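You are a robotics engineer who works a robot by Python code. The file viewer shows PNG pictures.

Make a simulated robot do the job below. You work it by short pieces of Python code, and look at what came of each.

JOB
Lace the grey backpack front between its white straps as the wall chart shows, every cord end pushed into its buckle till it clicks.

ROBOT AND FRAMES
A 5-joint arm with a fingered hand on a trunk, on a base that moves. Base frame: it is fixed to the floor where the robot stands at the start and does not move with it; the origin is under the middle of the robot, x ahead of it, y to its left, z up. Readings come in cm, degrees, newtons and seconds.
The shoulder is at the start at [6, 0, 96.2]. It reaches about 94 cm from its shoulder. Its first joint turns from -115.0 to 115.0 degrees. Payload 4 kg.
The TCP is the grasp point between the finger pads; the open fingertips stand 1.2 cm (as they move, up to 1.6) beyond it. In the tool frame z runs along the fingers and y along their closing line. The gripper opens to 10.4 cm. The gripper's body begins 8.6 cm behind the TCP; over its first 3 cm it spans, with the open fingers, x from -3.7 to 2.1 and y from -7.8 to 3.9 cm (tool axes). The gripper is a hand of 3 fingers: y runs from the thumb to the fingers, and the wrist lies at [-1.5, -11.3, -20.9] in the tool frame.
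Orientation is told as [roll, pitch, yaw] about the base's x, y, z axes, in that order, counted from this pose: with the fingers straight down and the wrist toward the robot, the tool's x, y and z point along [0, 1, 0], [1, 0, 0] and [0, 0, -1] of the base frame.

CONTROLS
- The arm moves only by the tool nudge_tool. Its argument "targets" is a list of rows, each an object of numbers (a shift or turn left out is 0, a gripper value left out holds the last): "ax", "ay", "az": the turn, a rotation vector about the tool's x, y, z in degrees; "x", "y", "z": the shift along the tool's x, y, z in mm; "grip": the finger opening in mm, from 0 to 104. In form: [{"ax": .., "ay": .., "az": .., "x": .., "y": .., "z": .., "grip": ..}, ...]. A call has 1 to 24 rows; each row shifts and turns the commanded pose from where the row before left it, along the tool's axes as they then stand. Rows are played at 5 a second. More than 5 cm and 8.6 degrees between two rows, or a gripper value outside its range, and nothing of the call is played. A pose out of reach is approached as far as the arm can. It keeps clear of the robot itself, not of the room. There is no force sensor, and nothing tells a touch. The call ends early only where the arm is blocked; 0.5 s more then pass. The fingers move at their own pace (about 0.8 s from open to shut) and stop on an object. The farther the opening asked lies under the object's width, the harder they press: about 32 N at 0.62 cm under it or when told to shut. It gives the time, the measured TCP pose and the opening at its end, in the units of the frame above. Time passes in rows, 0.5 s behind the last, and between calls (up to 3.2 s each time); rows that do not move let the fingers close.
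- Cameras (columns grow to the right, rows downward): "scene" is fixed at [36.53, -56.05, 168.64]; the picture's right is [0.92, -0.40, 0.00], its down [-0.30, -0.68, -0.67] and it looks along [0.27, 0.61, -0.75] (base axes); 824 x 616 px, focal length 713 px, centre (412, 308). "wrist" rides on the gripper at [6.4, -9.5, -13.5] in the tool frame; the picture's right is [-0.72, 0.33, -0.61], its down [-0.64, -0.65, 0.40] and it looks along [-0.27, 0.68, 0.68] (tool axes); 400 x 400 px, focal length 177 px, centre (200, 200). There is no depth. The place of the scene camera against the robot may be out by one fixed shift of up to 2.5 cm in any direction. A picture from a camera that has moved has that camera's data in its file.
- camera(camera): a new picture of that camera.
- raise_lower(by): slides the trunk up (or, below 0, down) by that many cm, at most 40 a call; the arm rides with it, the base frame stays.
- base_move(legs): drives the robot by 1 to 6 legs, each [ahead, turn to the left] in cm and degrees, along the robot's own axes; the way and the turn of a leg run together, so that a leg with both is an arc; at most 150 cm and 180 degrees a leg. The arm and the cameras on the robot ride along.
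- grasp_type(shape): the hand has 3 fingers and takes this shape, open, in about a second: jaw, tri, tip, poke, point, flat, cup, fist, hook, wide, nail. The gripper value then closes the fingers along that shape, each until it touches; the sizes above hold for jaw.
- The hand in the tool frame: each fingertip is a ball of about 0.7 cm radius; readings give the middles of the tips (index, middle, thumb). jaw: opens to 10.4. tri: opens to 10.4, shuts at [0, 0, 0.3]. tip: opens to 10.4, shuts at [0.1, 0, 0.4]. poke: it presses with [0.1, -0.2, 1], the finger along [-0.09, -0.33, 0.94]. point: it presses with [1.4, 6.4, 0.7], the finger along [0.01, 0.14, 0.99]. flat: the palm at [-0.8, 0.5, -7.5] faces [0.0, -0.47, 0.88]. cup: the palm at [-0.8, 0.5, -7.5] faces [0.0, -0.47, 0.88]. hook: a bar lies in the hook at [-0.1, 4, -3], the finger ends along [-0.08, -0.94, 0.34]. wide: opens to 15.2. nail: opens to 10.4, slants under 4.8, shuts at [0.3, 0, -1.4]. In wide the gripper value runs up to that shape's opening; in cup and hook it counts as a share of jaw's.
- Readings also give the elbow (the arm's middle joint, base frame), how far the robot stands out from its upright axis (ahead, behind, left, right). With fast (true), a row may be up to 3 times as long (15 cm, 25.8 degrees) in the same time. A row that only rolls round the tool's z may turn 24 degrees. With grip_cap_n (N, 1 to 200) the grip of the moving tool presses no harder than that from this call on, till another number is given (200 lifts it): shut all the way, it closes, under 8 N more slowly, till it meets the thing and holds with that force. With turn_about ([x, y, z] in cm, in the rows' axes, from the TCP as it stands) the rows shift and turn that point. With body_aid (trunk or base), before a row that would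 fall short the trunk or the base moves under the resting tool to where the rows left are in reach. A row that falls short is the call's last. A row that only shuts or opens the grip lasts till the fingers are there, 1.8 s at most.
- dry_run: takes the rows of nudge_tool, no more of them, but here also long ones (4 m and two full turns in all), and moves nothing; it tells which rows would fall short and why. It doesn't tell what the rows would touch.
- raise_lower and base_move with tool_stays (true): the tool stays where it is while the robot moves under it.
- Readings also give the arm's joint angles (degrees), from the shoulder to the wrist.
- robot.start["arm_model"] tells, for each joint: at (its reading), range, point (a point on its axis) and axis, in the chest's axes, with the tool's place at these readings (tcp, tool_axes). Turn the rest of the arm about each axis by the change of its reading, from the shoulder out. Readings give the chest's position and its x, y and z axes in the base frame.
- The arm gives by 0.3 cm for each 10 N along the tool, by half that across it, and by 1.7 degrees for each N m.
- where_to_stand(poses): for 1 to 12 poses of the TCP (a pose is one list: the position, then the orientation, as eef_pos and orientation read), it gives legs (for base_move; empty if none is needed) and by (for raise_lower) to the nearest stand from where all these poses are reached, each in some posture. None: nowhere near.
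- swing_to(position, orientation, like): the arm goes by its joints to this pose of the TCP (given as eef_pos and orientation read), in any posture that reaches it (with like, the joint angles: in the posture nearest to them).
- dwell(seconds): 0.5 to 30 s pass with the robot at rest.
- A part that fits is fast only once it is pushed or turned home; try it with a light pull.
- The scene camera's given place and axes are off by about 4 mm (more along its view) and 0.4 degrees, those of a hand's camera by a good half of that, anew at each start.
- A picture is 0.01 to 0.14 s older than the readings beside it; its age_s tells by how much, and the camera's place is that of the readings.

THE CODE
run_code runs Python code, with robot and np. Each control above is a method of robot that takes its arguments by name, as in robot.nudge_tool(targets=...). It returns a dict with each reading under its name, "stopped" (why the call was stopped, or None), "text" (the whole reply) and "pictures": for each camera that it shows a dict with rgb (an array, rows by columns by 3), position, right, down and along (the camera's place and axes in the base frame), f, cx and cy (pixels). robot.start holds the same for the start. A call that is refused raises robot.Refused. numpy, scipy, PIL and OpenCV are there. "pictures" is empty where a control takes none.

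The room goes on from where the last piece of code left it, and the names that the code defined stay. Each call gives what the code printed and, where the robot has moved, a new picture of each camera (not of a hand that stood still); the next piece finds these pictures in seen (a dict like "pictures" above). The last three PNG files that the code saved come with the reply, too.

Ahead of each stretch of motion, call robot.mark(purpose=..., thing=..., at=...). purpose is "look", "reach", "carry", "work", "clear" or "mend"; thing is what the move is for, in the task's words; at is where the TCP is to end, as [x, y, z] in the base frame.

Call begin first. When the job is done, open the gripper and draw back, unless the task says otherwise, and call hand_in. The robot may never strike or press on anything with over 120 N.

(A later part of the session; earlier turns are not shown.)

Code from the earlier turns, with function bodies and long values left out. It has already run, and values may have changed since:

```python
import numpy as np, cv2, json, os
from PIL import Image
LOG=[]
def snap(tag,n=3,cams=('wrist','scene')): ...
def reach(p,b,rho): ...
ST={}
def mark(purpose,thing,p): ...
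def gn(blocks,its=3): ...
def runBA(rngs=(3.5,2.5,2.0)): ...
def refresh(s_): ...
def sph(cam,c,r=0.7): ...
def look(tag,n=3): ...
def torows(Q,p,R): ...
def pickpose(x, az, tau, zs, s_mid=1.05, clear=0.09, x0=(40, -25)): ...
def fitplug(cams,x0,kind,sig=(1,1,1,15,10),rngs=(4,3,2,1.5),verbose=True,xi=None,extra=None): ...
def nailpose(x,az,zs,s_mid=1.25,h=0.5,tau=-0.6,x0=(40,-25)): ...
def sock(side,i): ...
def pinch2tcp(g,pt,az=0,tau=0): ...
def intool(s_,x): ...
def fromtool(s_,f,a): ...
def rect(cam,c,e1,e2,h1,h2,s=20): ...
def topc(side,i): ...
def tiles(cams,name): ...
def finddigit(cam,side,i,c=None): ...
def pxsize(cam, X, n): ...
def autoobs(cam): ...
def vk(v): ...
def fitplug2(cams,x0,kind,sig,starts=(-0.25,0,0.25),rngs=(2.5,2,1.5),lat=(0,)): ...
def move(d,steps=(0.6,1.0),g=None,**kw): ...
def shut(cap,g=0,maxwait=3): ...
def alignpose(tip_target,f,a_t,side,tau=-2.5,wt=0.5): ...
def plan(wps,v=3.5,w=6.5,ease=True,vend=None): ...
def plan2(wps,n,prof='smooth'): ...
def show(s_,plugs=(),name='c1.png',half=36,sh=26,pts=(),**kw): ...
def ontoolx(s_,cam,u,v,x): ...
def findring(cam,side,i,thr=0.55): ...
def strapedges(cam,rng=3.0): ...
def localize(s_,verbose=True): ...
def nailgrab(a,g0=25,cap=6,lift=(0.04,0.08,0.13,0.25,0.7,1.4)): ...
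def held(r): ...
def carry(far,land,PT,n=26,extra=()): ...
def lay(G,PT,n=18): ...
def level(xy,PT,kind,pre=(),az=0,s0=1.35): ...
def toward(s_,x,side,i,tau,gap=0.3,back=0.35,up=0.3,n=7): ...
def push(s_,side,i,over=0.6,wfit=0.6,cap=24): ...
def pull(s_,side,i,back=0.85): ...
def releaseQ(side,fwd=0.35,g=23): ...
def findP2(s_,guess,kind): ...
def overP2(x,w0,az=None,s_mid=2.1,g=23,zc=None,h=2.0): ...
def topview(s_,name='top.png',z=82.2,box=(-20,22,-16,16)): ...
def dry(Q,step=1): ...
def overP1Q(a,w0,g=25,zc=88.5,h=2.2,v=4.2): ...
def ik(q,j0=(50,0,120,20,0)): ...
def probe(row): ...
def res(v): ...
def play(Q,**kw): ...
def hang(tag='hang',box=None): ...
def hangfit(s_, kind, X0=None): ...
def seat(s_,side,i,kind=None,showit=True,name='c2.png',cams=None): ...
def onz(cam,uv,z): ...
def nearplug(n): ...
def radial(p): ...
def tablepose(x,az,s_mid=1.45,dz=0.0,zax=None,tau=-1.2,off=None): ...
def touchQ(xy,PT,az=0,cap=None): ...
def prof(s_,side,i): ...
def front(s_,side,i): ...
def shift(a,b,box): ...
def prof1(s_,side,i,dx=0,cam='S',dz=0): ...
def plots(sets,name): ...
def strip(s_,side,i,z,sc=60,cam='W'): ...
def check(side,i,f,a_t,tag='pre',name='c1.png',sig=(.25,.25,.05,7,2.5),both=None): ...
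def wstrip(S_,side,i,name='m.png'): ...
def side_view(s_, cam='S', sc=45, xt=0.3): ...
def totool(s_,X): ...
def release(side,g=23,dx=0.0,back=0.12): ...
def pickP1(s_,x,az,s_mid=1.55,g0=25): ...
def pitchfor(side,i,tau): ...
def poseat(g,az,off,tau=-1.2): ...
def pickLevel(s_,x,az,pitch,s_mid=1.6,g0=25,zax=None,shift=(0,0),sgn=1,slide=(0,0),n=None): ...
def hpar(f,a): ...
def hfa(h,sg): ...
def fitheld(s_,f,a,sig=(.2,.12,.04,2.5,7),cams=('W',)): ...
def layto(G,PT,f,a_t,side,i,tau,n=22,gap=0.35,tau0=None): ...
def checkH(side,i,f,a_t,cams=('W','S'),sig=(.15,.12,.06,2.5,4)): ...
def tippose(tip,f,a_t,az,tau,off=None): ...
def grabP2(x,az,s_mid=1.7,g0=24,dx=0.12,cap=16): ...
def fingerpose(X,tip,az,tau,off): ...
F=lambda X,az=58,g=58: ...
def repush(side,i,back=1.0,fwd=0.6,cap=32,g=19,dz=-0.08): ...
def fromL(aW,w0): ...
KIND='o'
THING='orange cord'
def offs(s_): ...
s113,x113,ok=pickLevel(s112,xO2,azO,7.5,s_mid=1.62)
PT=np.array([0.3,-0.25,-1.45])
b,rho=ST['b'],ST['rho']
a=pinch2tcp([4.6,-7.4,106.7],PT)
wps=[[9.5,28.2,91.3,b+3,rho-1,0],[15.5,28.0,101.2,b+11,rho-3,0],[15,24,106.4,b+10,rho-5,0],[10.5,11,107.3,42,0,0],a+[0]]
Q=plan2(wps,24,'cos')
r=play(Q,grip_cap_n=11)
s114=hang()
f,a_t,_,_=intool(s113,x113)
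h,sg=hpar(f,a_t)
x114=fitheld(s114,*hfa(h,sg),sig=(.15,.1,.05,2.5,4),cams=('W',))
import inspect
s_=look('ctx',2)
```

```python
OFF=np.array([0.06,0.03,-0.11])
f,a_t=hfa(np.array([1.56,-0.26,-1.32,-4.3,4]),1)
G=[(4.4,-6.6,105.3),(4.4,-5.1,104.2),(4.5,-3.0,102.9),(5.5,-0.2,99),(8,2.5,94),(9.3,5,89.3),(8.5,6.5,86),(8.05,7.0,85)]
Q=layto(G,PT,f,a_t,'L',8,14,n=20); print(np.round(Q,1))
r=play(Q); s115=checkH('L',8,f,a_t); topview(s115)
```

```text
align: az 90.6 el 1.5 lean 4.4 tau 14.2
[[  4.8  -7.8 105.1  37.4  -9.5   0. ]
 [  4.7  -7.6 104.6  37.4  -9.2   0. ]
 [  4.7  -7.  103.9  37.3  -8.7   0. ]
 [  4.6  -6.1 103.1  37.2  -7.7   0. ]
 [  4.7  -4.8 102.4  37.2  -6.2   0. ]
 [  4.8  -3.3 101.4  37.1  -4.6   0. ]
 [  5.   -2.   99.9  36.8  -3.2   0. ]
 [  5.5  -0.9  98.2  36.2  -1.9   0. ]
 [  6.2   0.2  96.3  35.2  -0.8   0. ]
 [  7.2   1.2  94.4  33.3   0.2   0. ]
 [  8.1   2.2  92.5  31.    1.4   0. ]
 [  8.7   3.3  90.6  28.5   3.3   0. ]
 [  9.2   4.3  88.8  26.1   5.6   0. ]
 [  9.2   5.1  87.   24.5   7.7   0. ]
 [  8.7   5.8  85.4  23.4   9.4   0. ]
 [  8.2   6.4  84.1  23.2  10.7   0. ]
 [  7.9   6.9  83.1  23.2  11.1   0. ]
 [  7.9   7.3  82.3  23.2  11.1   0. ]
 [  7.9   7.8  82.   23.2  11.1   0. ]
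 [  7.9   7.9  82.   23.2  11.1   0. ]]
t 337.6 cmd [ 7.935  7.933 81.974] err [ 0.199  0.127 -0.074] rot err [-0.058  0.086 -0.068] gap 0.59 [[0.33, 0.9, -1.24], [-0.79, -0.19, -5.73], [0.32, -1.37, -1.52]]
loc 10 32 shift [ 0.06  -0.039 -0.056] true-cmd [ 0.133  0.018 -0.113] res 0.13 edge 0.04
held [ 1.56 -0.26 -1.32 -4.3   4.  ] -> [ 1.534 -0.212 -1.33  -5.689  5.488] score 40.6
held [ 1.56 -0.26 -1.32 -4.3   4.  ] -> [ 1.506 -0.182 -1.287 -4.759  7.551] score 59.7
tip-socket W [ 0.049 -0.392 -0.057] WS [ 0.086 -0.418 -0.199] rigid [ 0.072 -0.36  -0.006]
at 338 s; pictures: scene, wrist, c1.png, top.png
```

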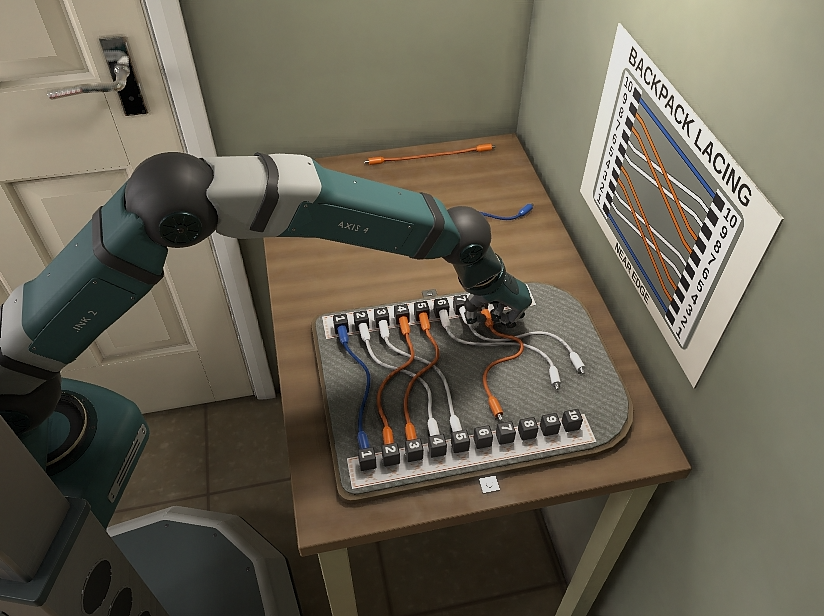

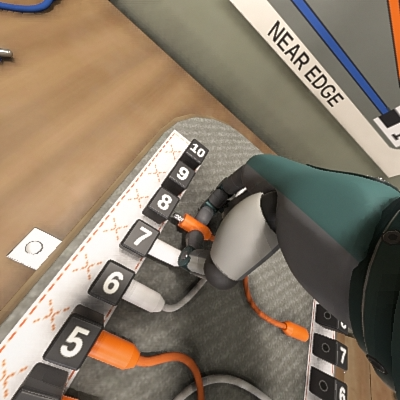

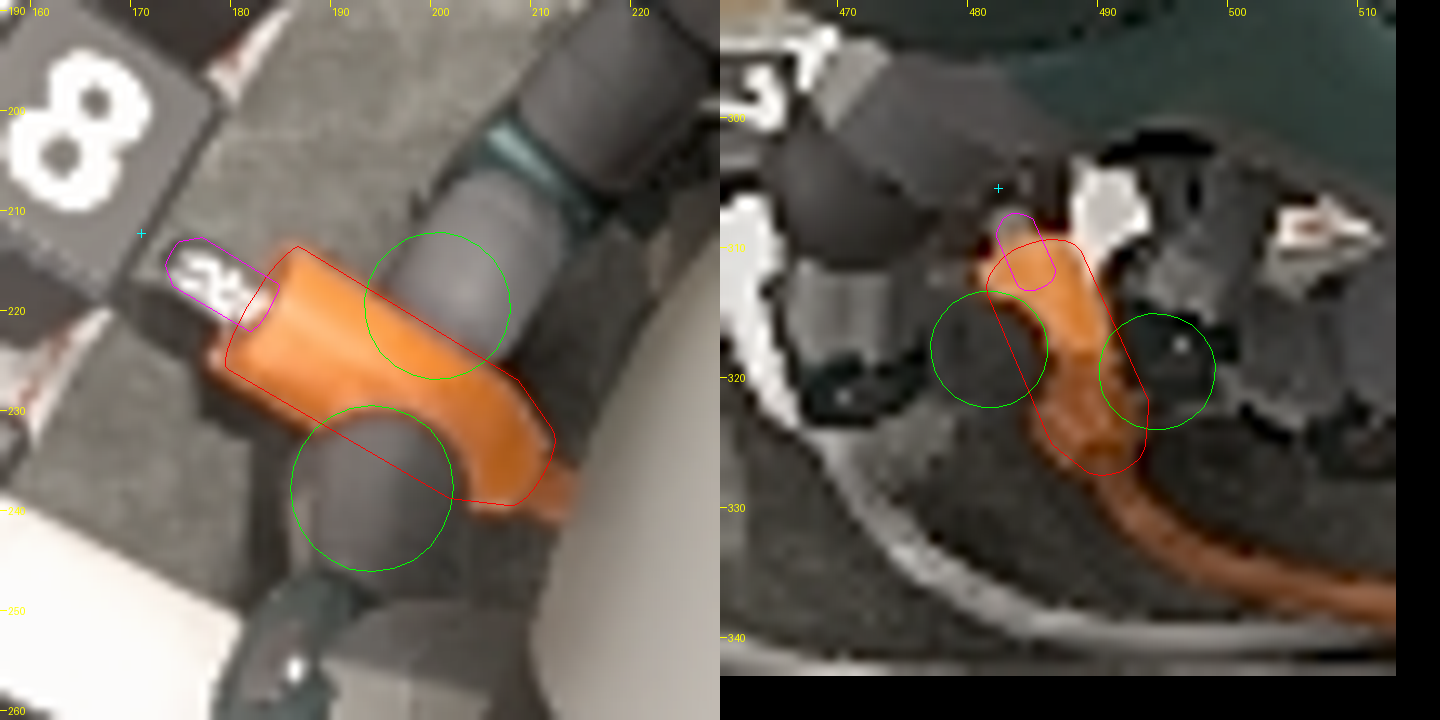

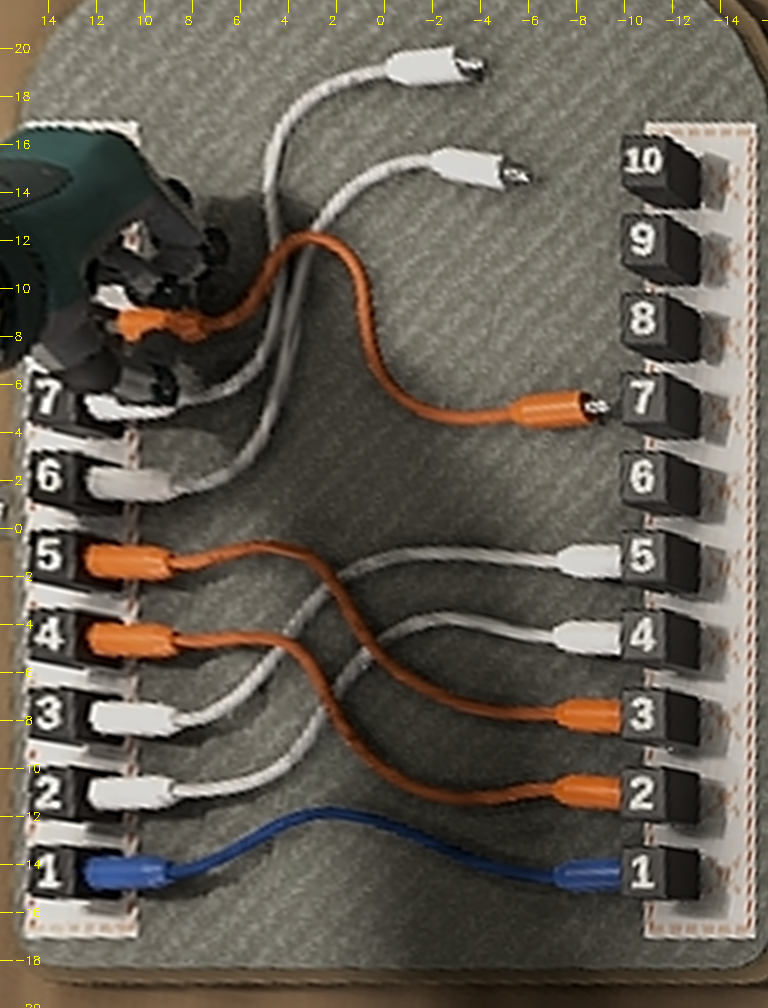

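```python
e=np.array([0.02,-0.39,-0.06]); s115['e']=(e,e); s115['x']=s115['xs'][0]
s116=push(s115,'L',8,over=0.55,cap=28); wstrip([s116],'L',8)
```

```text
t 339.3 cmd [ 7.915  9.773 82.034] err [ 0.142 -0.342  0.126] rot err [-0.084  0.183  0.22 ] gap 0.51 [[0.33, 0.9, -1.24], [-0.81, -0.36, -5.88], [0.0, -1.07, -1.56]]
loc 8 39 shift [ 0.028 -0.008 -0.118] true-cmd [ 0.117 -0.247 -0.029] res 0.1 edge -0.01
plug [ 8.211 10.761 83.373 90.485  2.004] score 60.7
PUSH proud 0.23 force 17.7 face-socket [ 0.153 -0.231  0.079]
at 339 s; pictures: scene, wrist, c2.png, m.png
```

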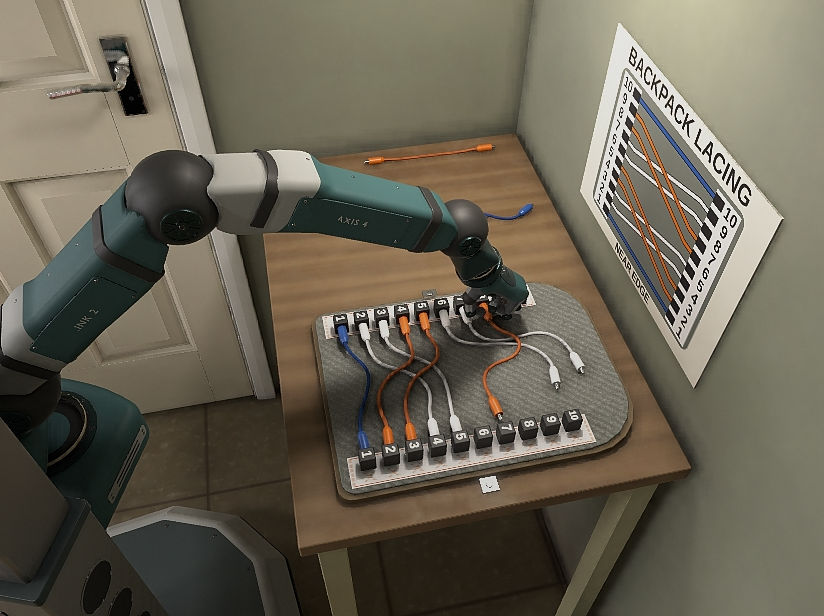

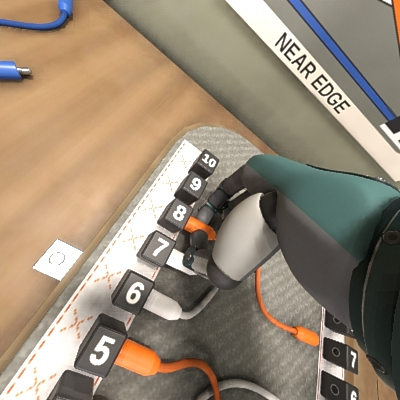

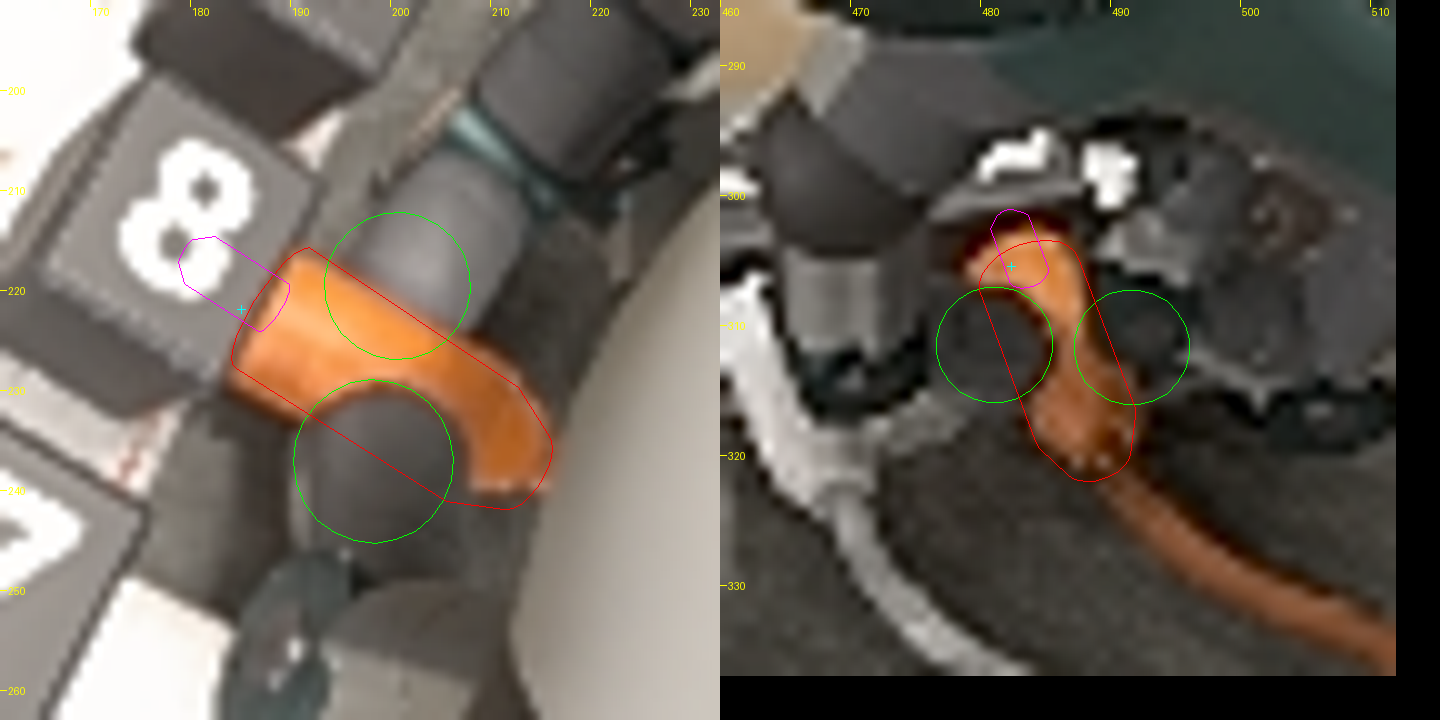

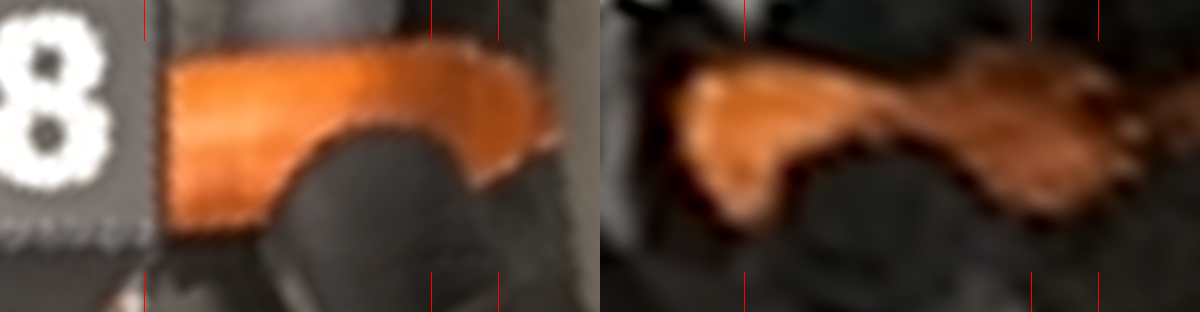

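```python
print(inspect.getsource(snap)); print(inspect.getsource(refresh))
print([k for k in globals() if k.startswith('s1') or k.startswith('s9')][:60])
print('cam',s116['W']['position'],s116['S']['position'])
Image.fromarray(np.vstack([np.hstack([strip(s116,'L',i,83.29),strip(s116,'L',i,83.29,cam='S')]) for i in (8,7,6,5)])).save('m.png')
```

```text
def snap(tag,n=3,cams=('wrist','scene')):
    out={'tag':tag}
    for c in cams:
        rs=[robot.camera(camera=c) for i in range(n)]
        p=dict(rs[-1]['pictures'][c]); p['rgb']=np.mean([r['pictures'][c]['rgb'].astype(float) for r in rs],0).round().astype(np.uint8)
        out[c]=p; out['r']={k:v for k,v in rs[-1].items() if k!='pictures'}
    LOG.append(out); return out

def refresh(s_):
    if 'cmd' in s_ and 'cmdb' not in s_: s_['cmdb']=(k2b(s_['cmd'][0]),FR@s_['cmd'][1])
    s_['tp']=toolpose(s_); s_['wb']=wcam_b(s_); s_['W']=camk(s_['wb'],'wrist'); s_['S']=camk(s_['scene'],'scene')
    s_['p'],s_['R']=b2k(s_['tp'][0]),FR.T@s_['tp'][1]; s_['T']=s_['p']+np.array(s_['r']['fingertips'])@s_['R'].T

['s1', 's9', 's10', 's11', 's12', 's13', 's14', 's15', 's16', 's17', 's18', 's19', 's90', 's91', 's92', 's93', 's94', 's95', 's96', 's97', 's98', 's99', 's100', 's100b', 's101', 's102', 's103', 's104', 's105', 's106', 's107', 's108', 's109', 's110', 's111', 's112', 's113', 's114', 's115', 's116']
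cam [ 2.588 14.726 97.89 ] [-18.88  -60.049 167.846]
at 339 s; pictures: m.png
```

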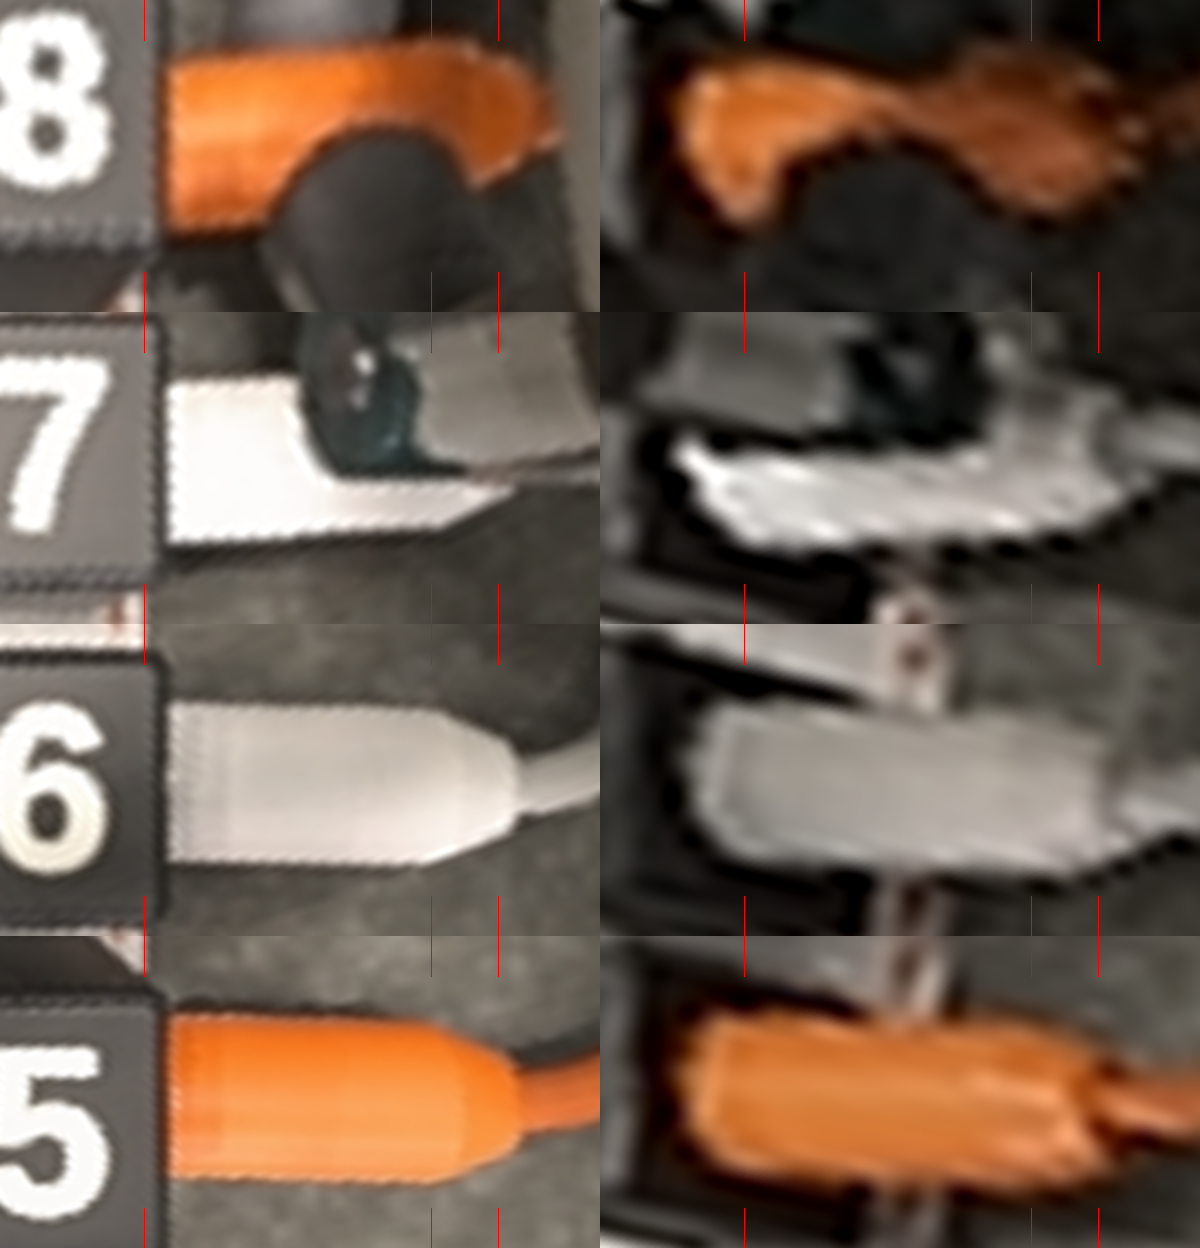

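```python
s117=look('home8b',6); localize(s117)
print(s117['r']['fingertips'], s117['T'])
Image.fromarray(np.vstack([np.hstack([strip(s_,'L',i,83.29),strip(s_,'L',i,83.29,cam='S')]) for s_,i in ((s115,8),(s116,8),(s117,8),(s117,5))])).save('m.png')
x=np.r_[sock('L',8),90,0]; show(s117,[x])
```

```text
loc 8 38 shift [ 0.028 -0.007 -0.118] true-cmd [ 0.116 -0.246 -0.029] res 0.11 edge 0.01
[[0.33, 0.9, -1.24], [-0.81, -0.36, -5.88], [0.0, -1.07, -1.56]] [[ 9.224  9.666 83.013]
 [ 9.004  8.113 87.699]
 [ 7.365  9.425 83.773]]
at 339 s; pictures: m.png, c1.png
```

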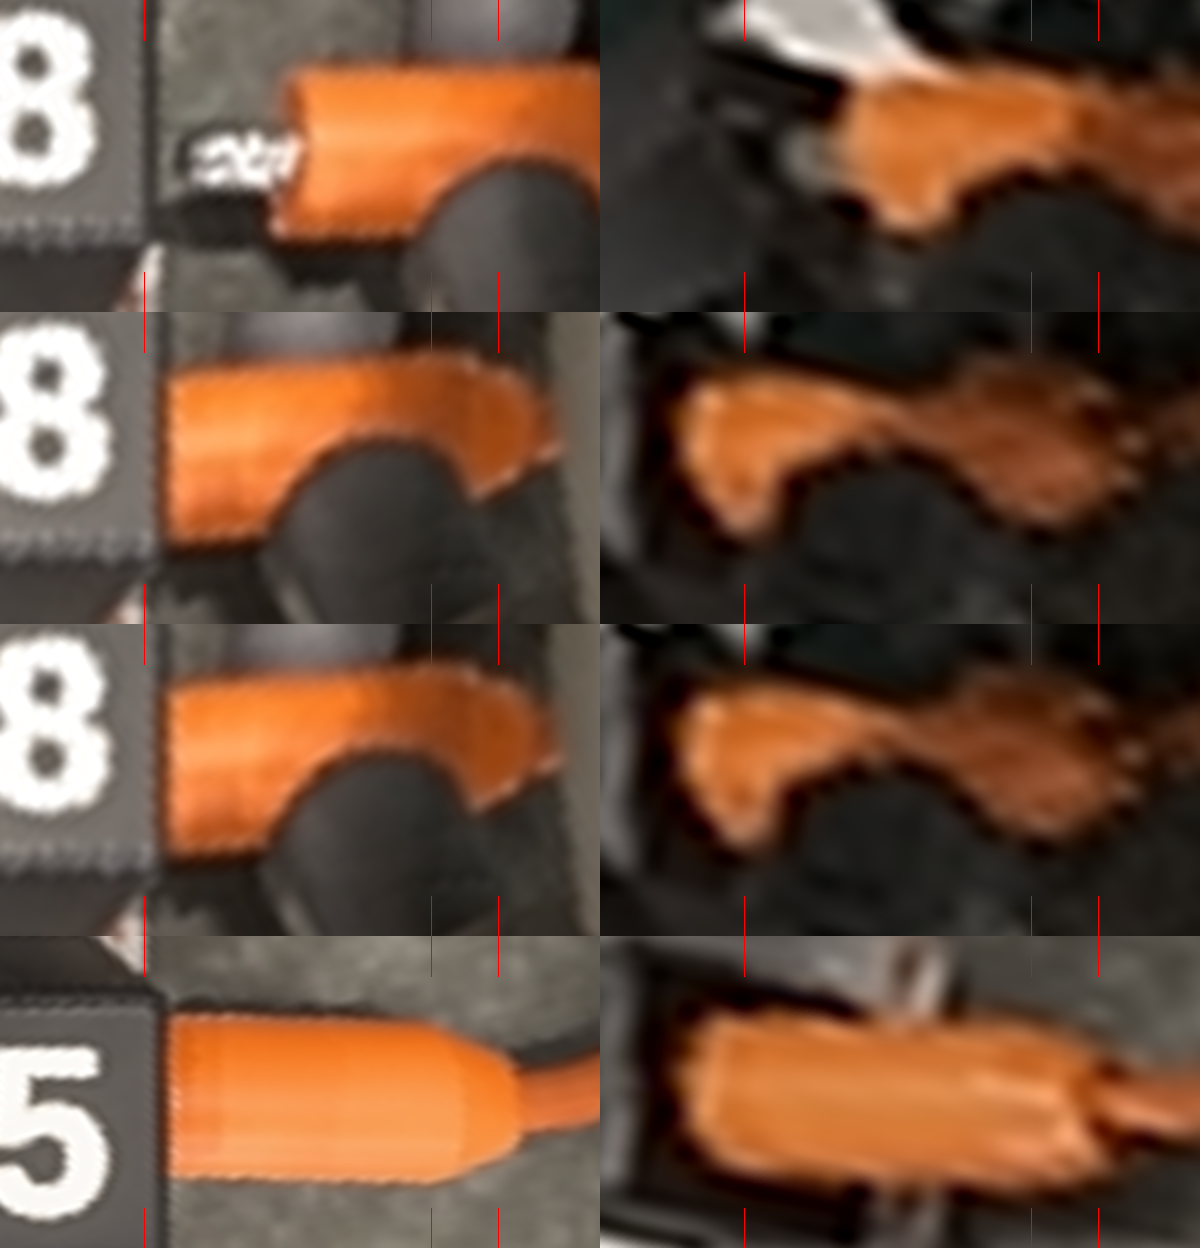

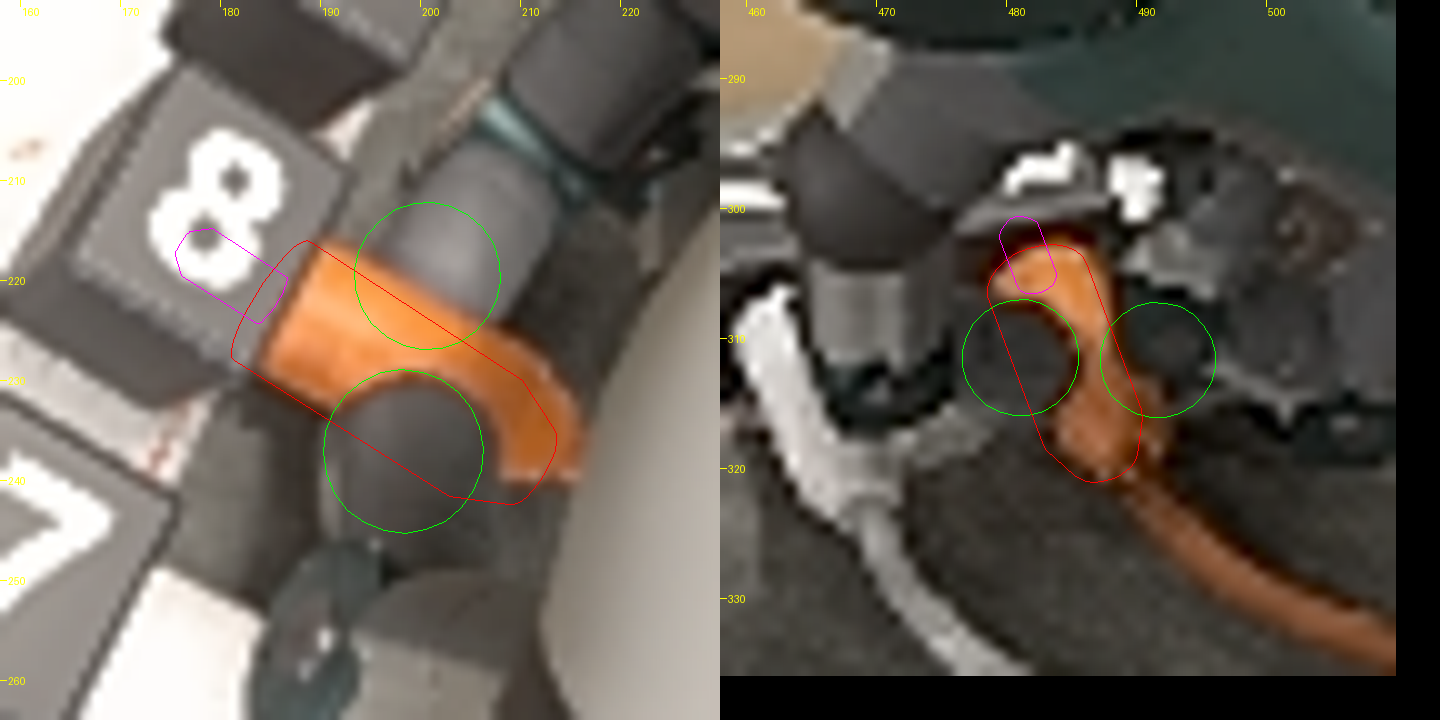

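```python
H=[s for s in LOG if s['tag'].startswith('home')]
for s in H: print(s['tag'],round(s.get('proud',np.nan),2),round(s.get('force',np.nan),1),s['r']['fingertips'][2], round(s['r']['time_s'],1))
sel=[s for s in H if s['tag'] in('homeL5','homeL6','homeL7','home2L7','homeL4')]
Image.fromarray(np.vstack([np.hstack([strip(s,'L',int(s['tag'][-1]),83.29),strip(s,'L',int(s['tag'][-1]),83.29,cam='S')]) for s in sel])).save('m.png'); print([s['tag'] for s in sel])
```

```text
homeR4 nan nan [0.42, -1.08, -1.58] 76.7
homeL3 0.06 14.8 [0.11, -1.22, -1.63] 111.7
homeR5 0.1 25.4 [0.55, -1.27, -1.59] 124.7
homeL4 0.24 7.7 [0.15, -1.21, -1.61] 154.7
homeL5 0.23 12.7 [-0.07, -1.27, -1.5] 182.8
homeR3 0.12 18.5 [0.52, -1.05, -1.61] 193.6
homeR2 0.18 26.8 [0.42, -1.02, -1.59] 208.3
homeL1 nan nan [-0.12, -1.34, -1.53] 246.6
homeR1 0.05 24.7 [0.35, -1.2, -1.57] 256.6
homeL6 0.22 1.0 [-0.11, -1.2, -1.6] 286.7
home2L6 nan nan [-0.03, -1.16, -1.58] 290.7
homeL7 0.05 2.2 [-0.06, -1.11, -1.73] 314.8
homeL8 0.23 17.7 [0.0, -1.07, -1.56] 339.3
home8b nan nan [0.0, -1.07, -1.56] 339.3
['homeL4', 'homeL5', 'homeL6', 'homeL7']
at 339 s; pictures: m.png
```

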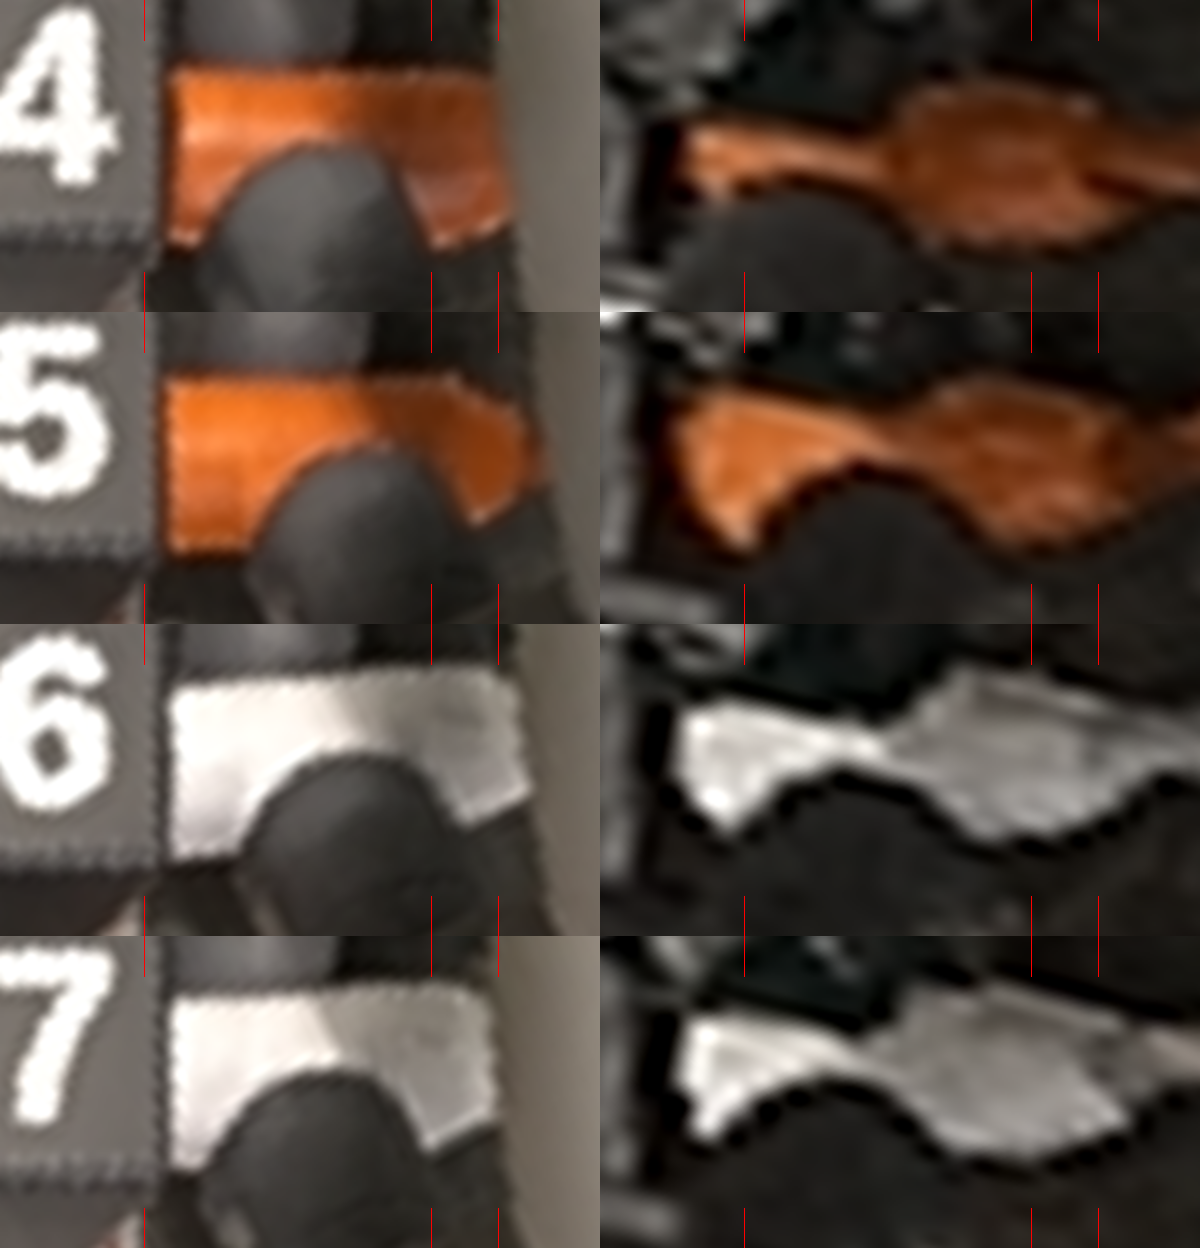

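```python
xP=findP2(s117,(5.2,-8.3,-86),'o')
w0=release('L',g=22,back=0.15)
s118,x118=overP2(xP,w0,az=2,s_mid=1.9,g=24)
wstrip([s118],'L',8)
```

```text
plug [  4.997  -8.532  82.385 -84.644  -0.005] score 32.2
t 340.4 cmd [ 7.915  9.623 82.034] err [0.104 0.157 0.036] rot err [-0.055  0.002 -0.1  ] gap 2.48 [[0.22, 1.95, -1.42], [-0.9, -0.38, -5.1], [0.19, -2.08, -1.56]]
pose [ 4.854 -7.087 80.977] b,rho 38.7 -11.1 lean -6.9 reach 49.5 misalign 3.4
t 342.3 cmd [ 4.854 -7.087 82.977] err [0.107 0.272 0.003] rot err [-0.129 -0.104 -0.235] gap 2.45 [[0.13, 2.06, -1.39], [-0.9, -0.39, -4.75], [0.23, -2.01, -1.49]]
loc 7 12 shift [ 0.025 -0.094 -0.116] true-cmd [ 0.144  0.18  -0.06 ] res 0.15 edge 0.15
plug [  5.024  -8.585  82.403 -83.641  -0.065] score 54.8
at 342 s; pictures: scene, wrist, c1.png, m.png
```

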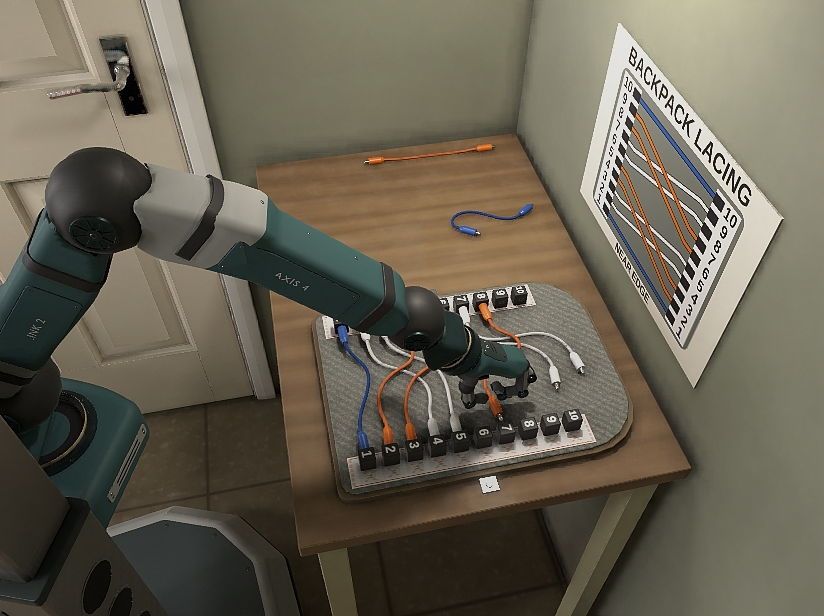

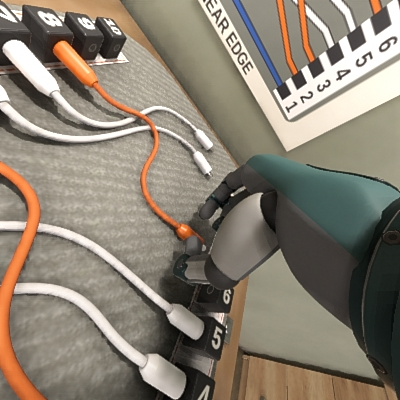

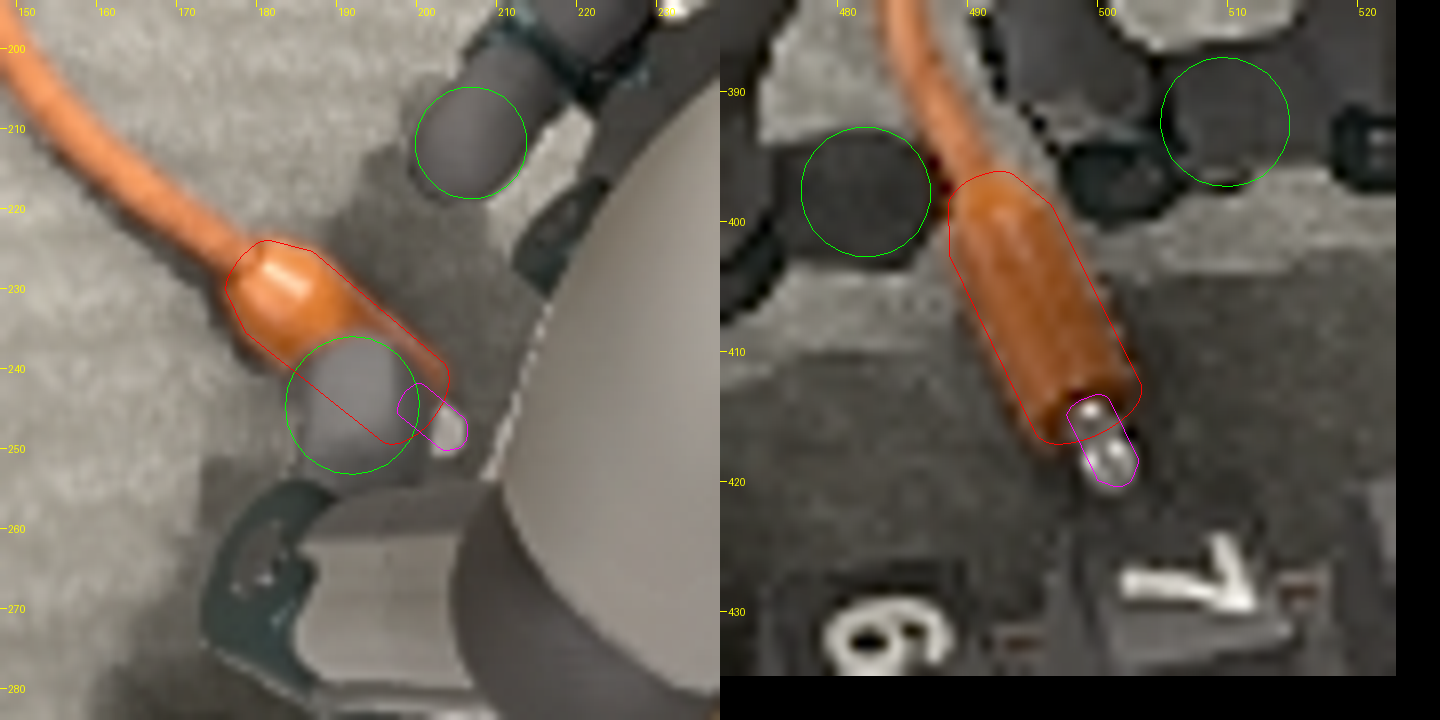

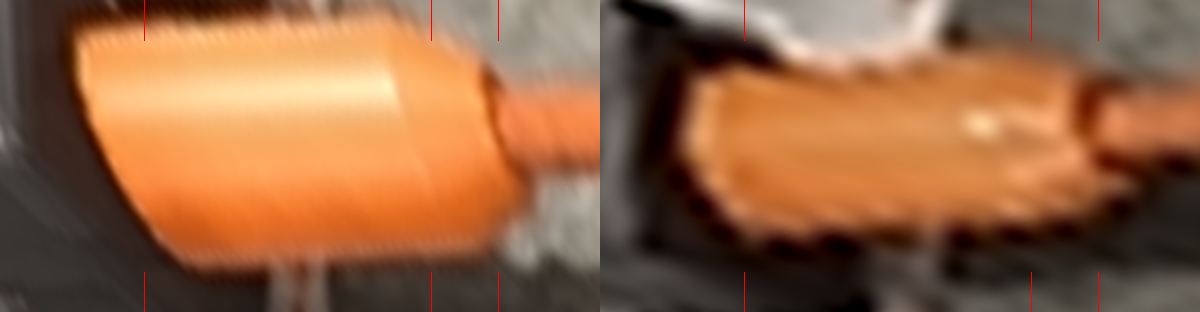

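```python
xP=x118.copy(); xP[1]-=0.08; xP[0]-=0.03
s119,x119,ok=grabP2(xP,2,s_mid=1.85,dx=0.08)
```

```text
pose [ 4.823 -7.277 80.978] b,rho 38.8 -11.3 lean -7.0 reach 49.5 misalign 4.4
t 344.6 cmd [ 4.903 -7.277 80.978] err [0.146 0.113 0.052] rot err [-0.017 -0.073 -0.139] gap 0.98 [[0.4, 0.98, -1.4], [-0.91, -0.42, -5.0], [0.3, -1.37, -1.48]]
t 345.5 cmd [ 4.903 -7.277 81.098] err [ 0.16   0.146 -0.018] rot err [-0.017 -0.073 -0.139] gap 0.67 [[0.26, 0.94, -1.43], [-0.89, -0.33, -5.78], [0.27, -1.22, -1.63]]
tips apart 2.17
loc 4 10 shift [-0.05  -0.103 -0.063] true-cmd [ 0.128  0.088 -0.06 ] res 0.07 edge -0.05
tips [ 5.928 -6.723 82.444] [ 3.764 -6.764 82.597]
plug [  4.895  -8.42   82.398 -88.369  -0.661] score 51.7
(array([-1.384, -0.152, -1.202]), array([-0.991, -0.007,  0.134]), np.float64(7.723092995024477), np.float64(-179.6226802366612))
at 346 s; pictures: scene, wrist, c2.png
```

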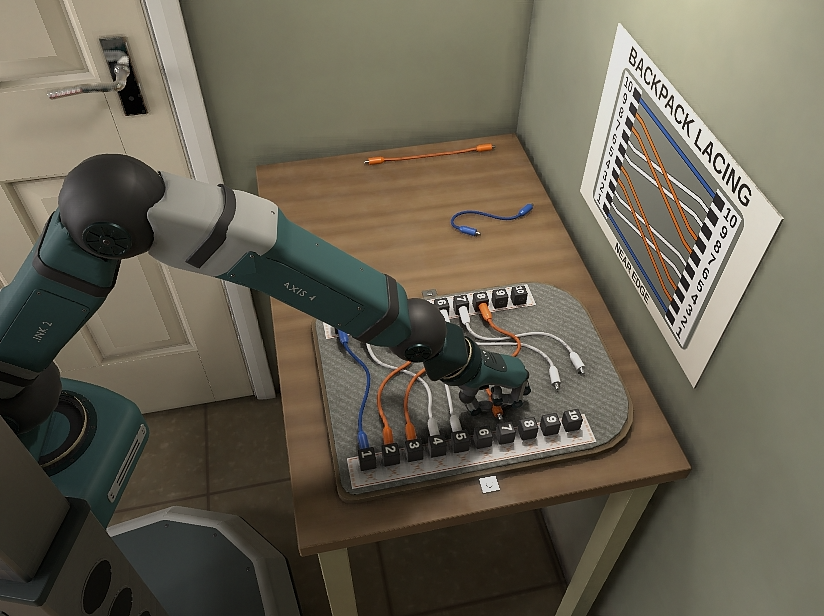

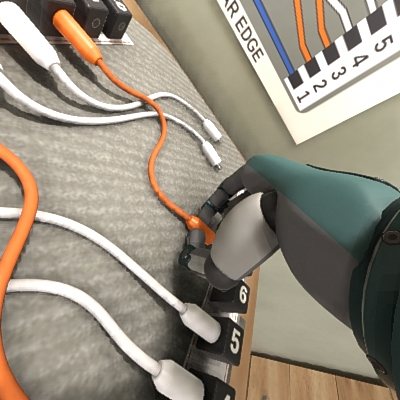

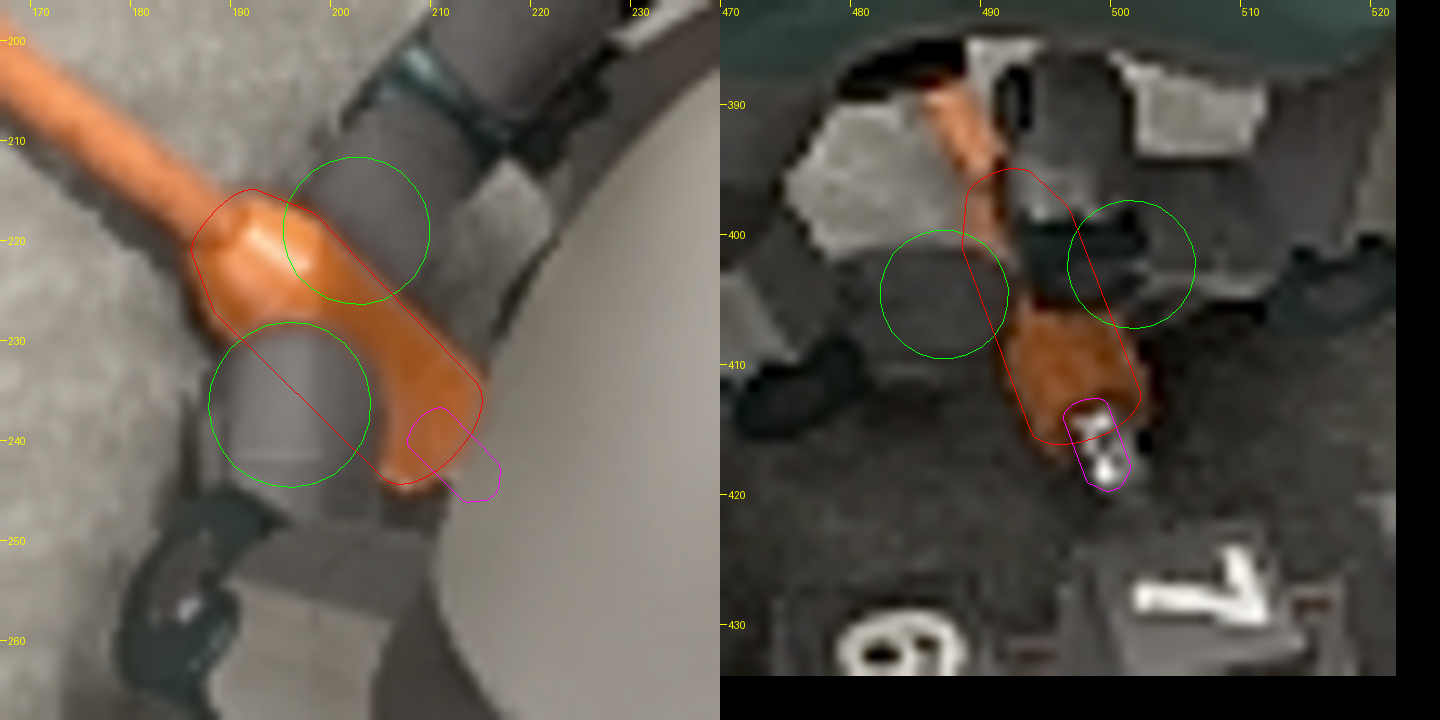

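```python
x=x119.copy(); x[1]-=0.12; x[0]+=0.02
mark('carry',THING+' end, right buckle 6',sock('R',6)+[0,2.8,-1.3])
s120=toward(s119,x,'R',6,14)
```

```text
align: az -89.0 el -2.3 lean -5.1 tau 13.6
t 347.3 cmd [ 1.296 -8.458 82.126] err [0.197 0.206 0.004] rot err [ 0.166  0.134 -0.039] gap 0.63 [[0.34, 0.95, -1.31], [-0.89, -0.33, -5.78], [0.27, -1.22, -1.63]]
loc 1 11 shift [-0.034 -0.021 -0.059] true-cmd [ 0.047  0.073 -0.038] res 0.0 edge -0.02
plug [  1.516  -9.643  83.406 -89.026  -2.299] score 62.3
(array([-1.377, -0.188, -1.191]), array([-0.991, -0.007,  0.133]), np.float64(7.6671530301418755), np.float64(-179.60078299904222))
tip-socket fit [-0.065  0.467  0.076] rigid [-0.009  0.343  0.07 ]
at 347 s; pictures: scene, wrist, c1.png
```

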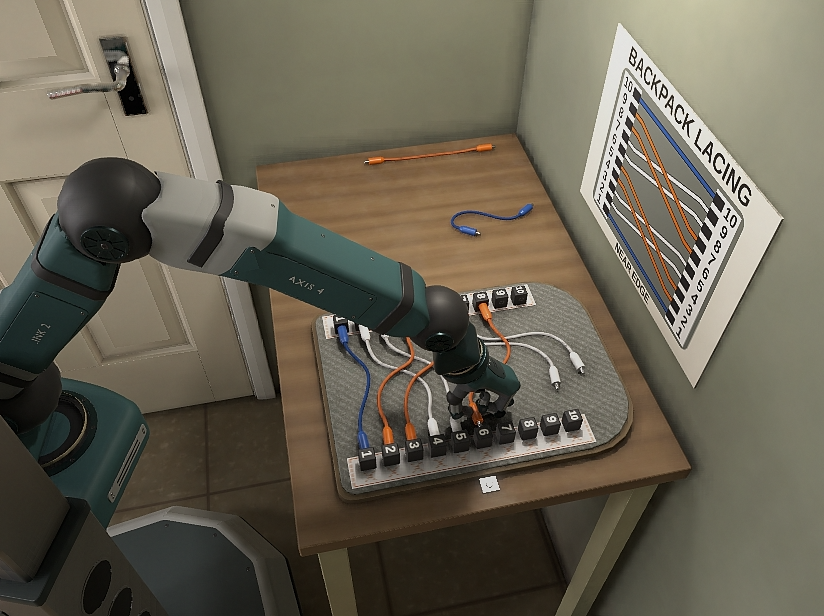

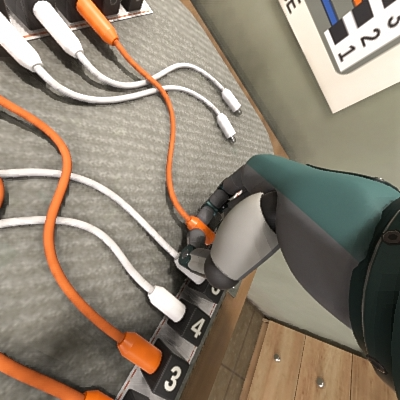

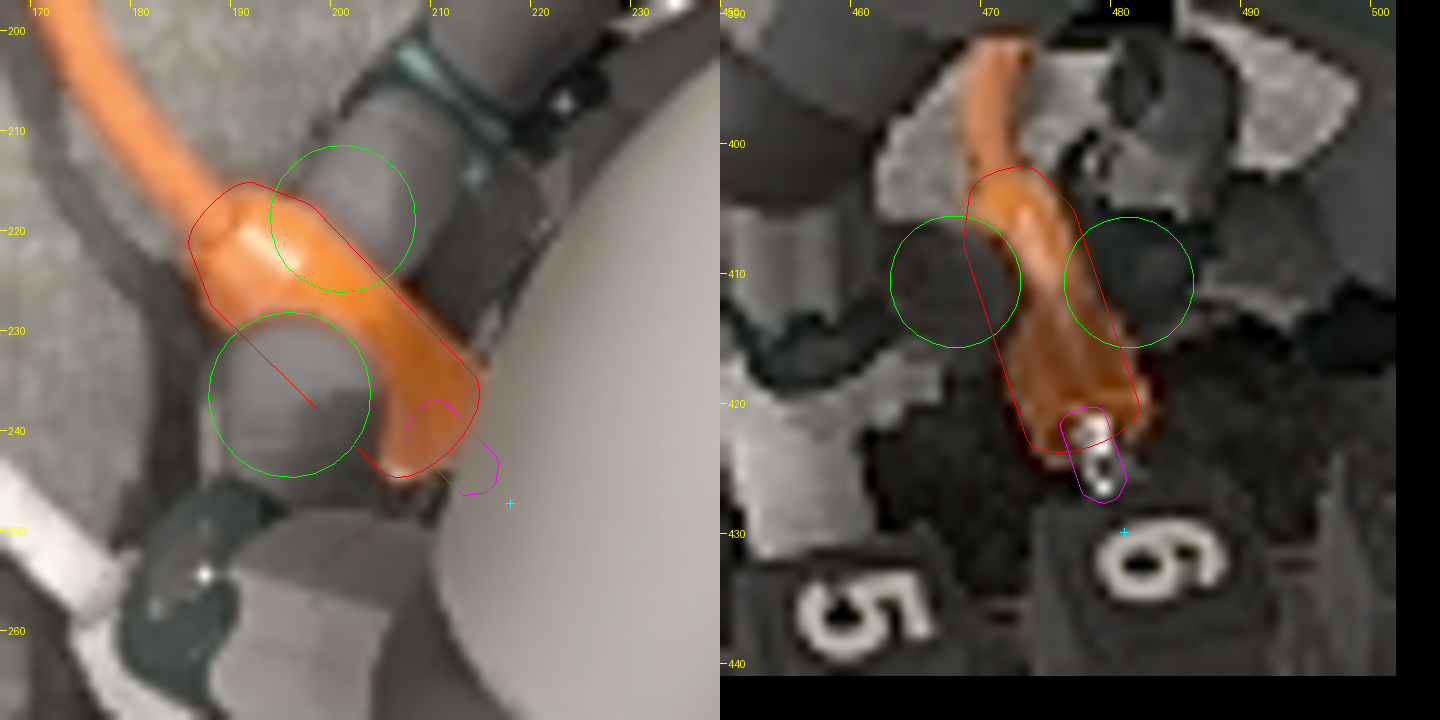

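```python
e=np.array([-0.02,0.35,0.06]); s120['e']=(e,e)
s121=push(s120,'R',6,over=0.55,cap=26); wstrip([s121],'R',6)
```

```text
t 349.0 cmd [  1.316 -10.258  82.066] err [ 0.269  0.454 -0.006] rot err [ 0.059 -0.654 -1.008] gap 0.66 [[0.38, 0.89, -1.39], [-0.88, -0.2, -5.92], [0.4, -1.17, -1.61]]
loc 3 5 shift [-0.062  0.013 -0.04 ] true-cmd [ 0.12   0.465 -0.108] res 0.06 edge -0.11
plug [  1.515 -10.77   83.329 -92.488  -2.33 ] score 56.4
PUSH proud 0.24 force 26.1 face-socket [-0.081  0.24   0.035]
at 349 s; pictures: scene, wrist, c2.png, m.png
```

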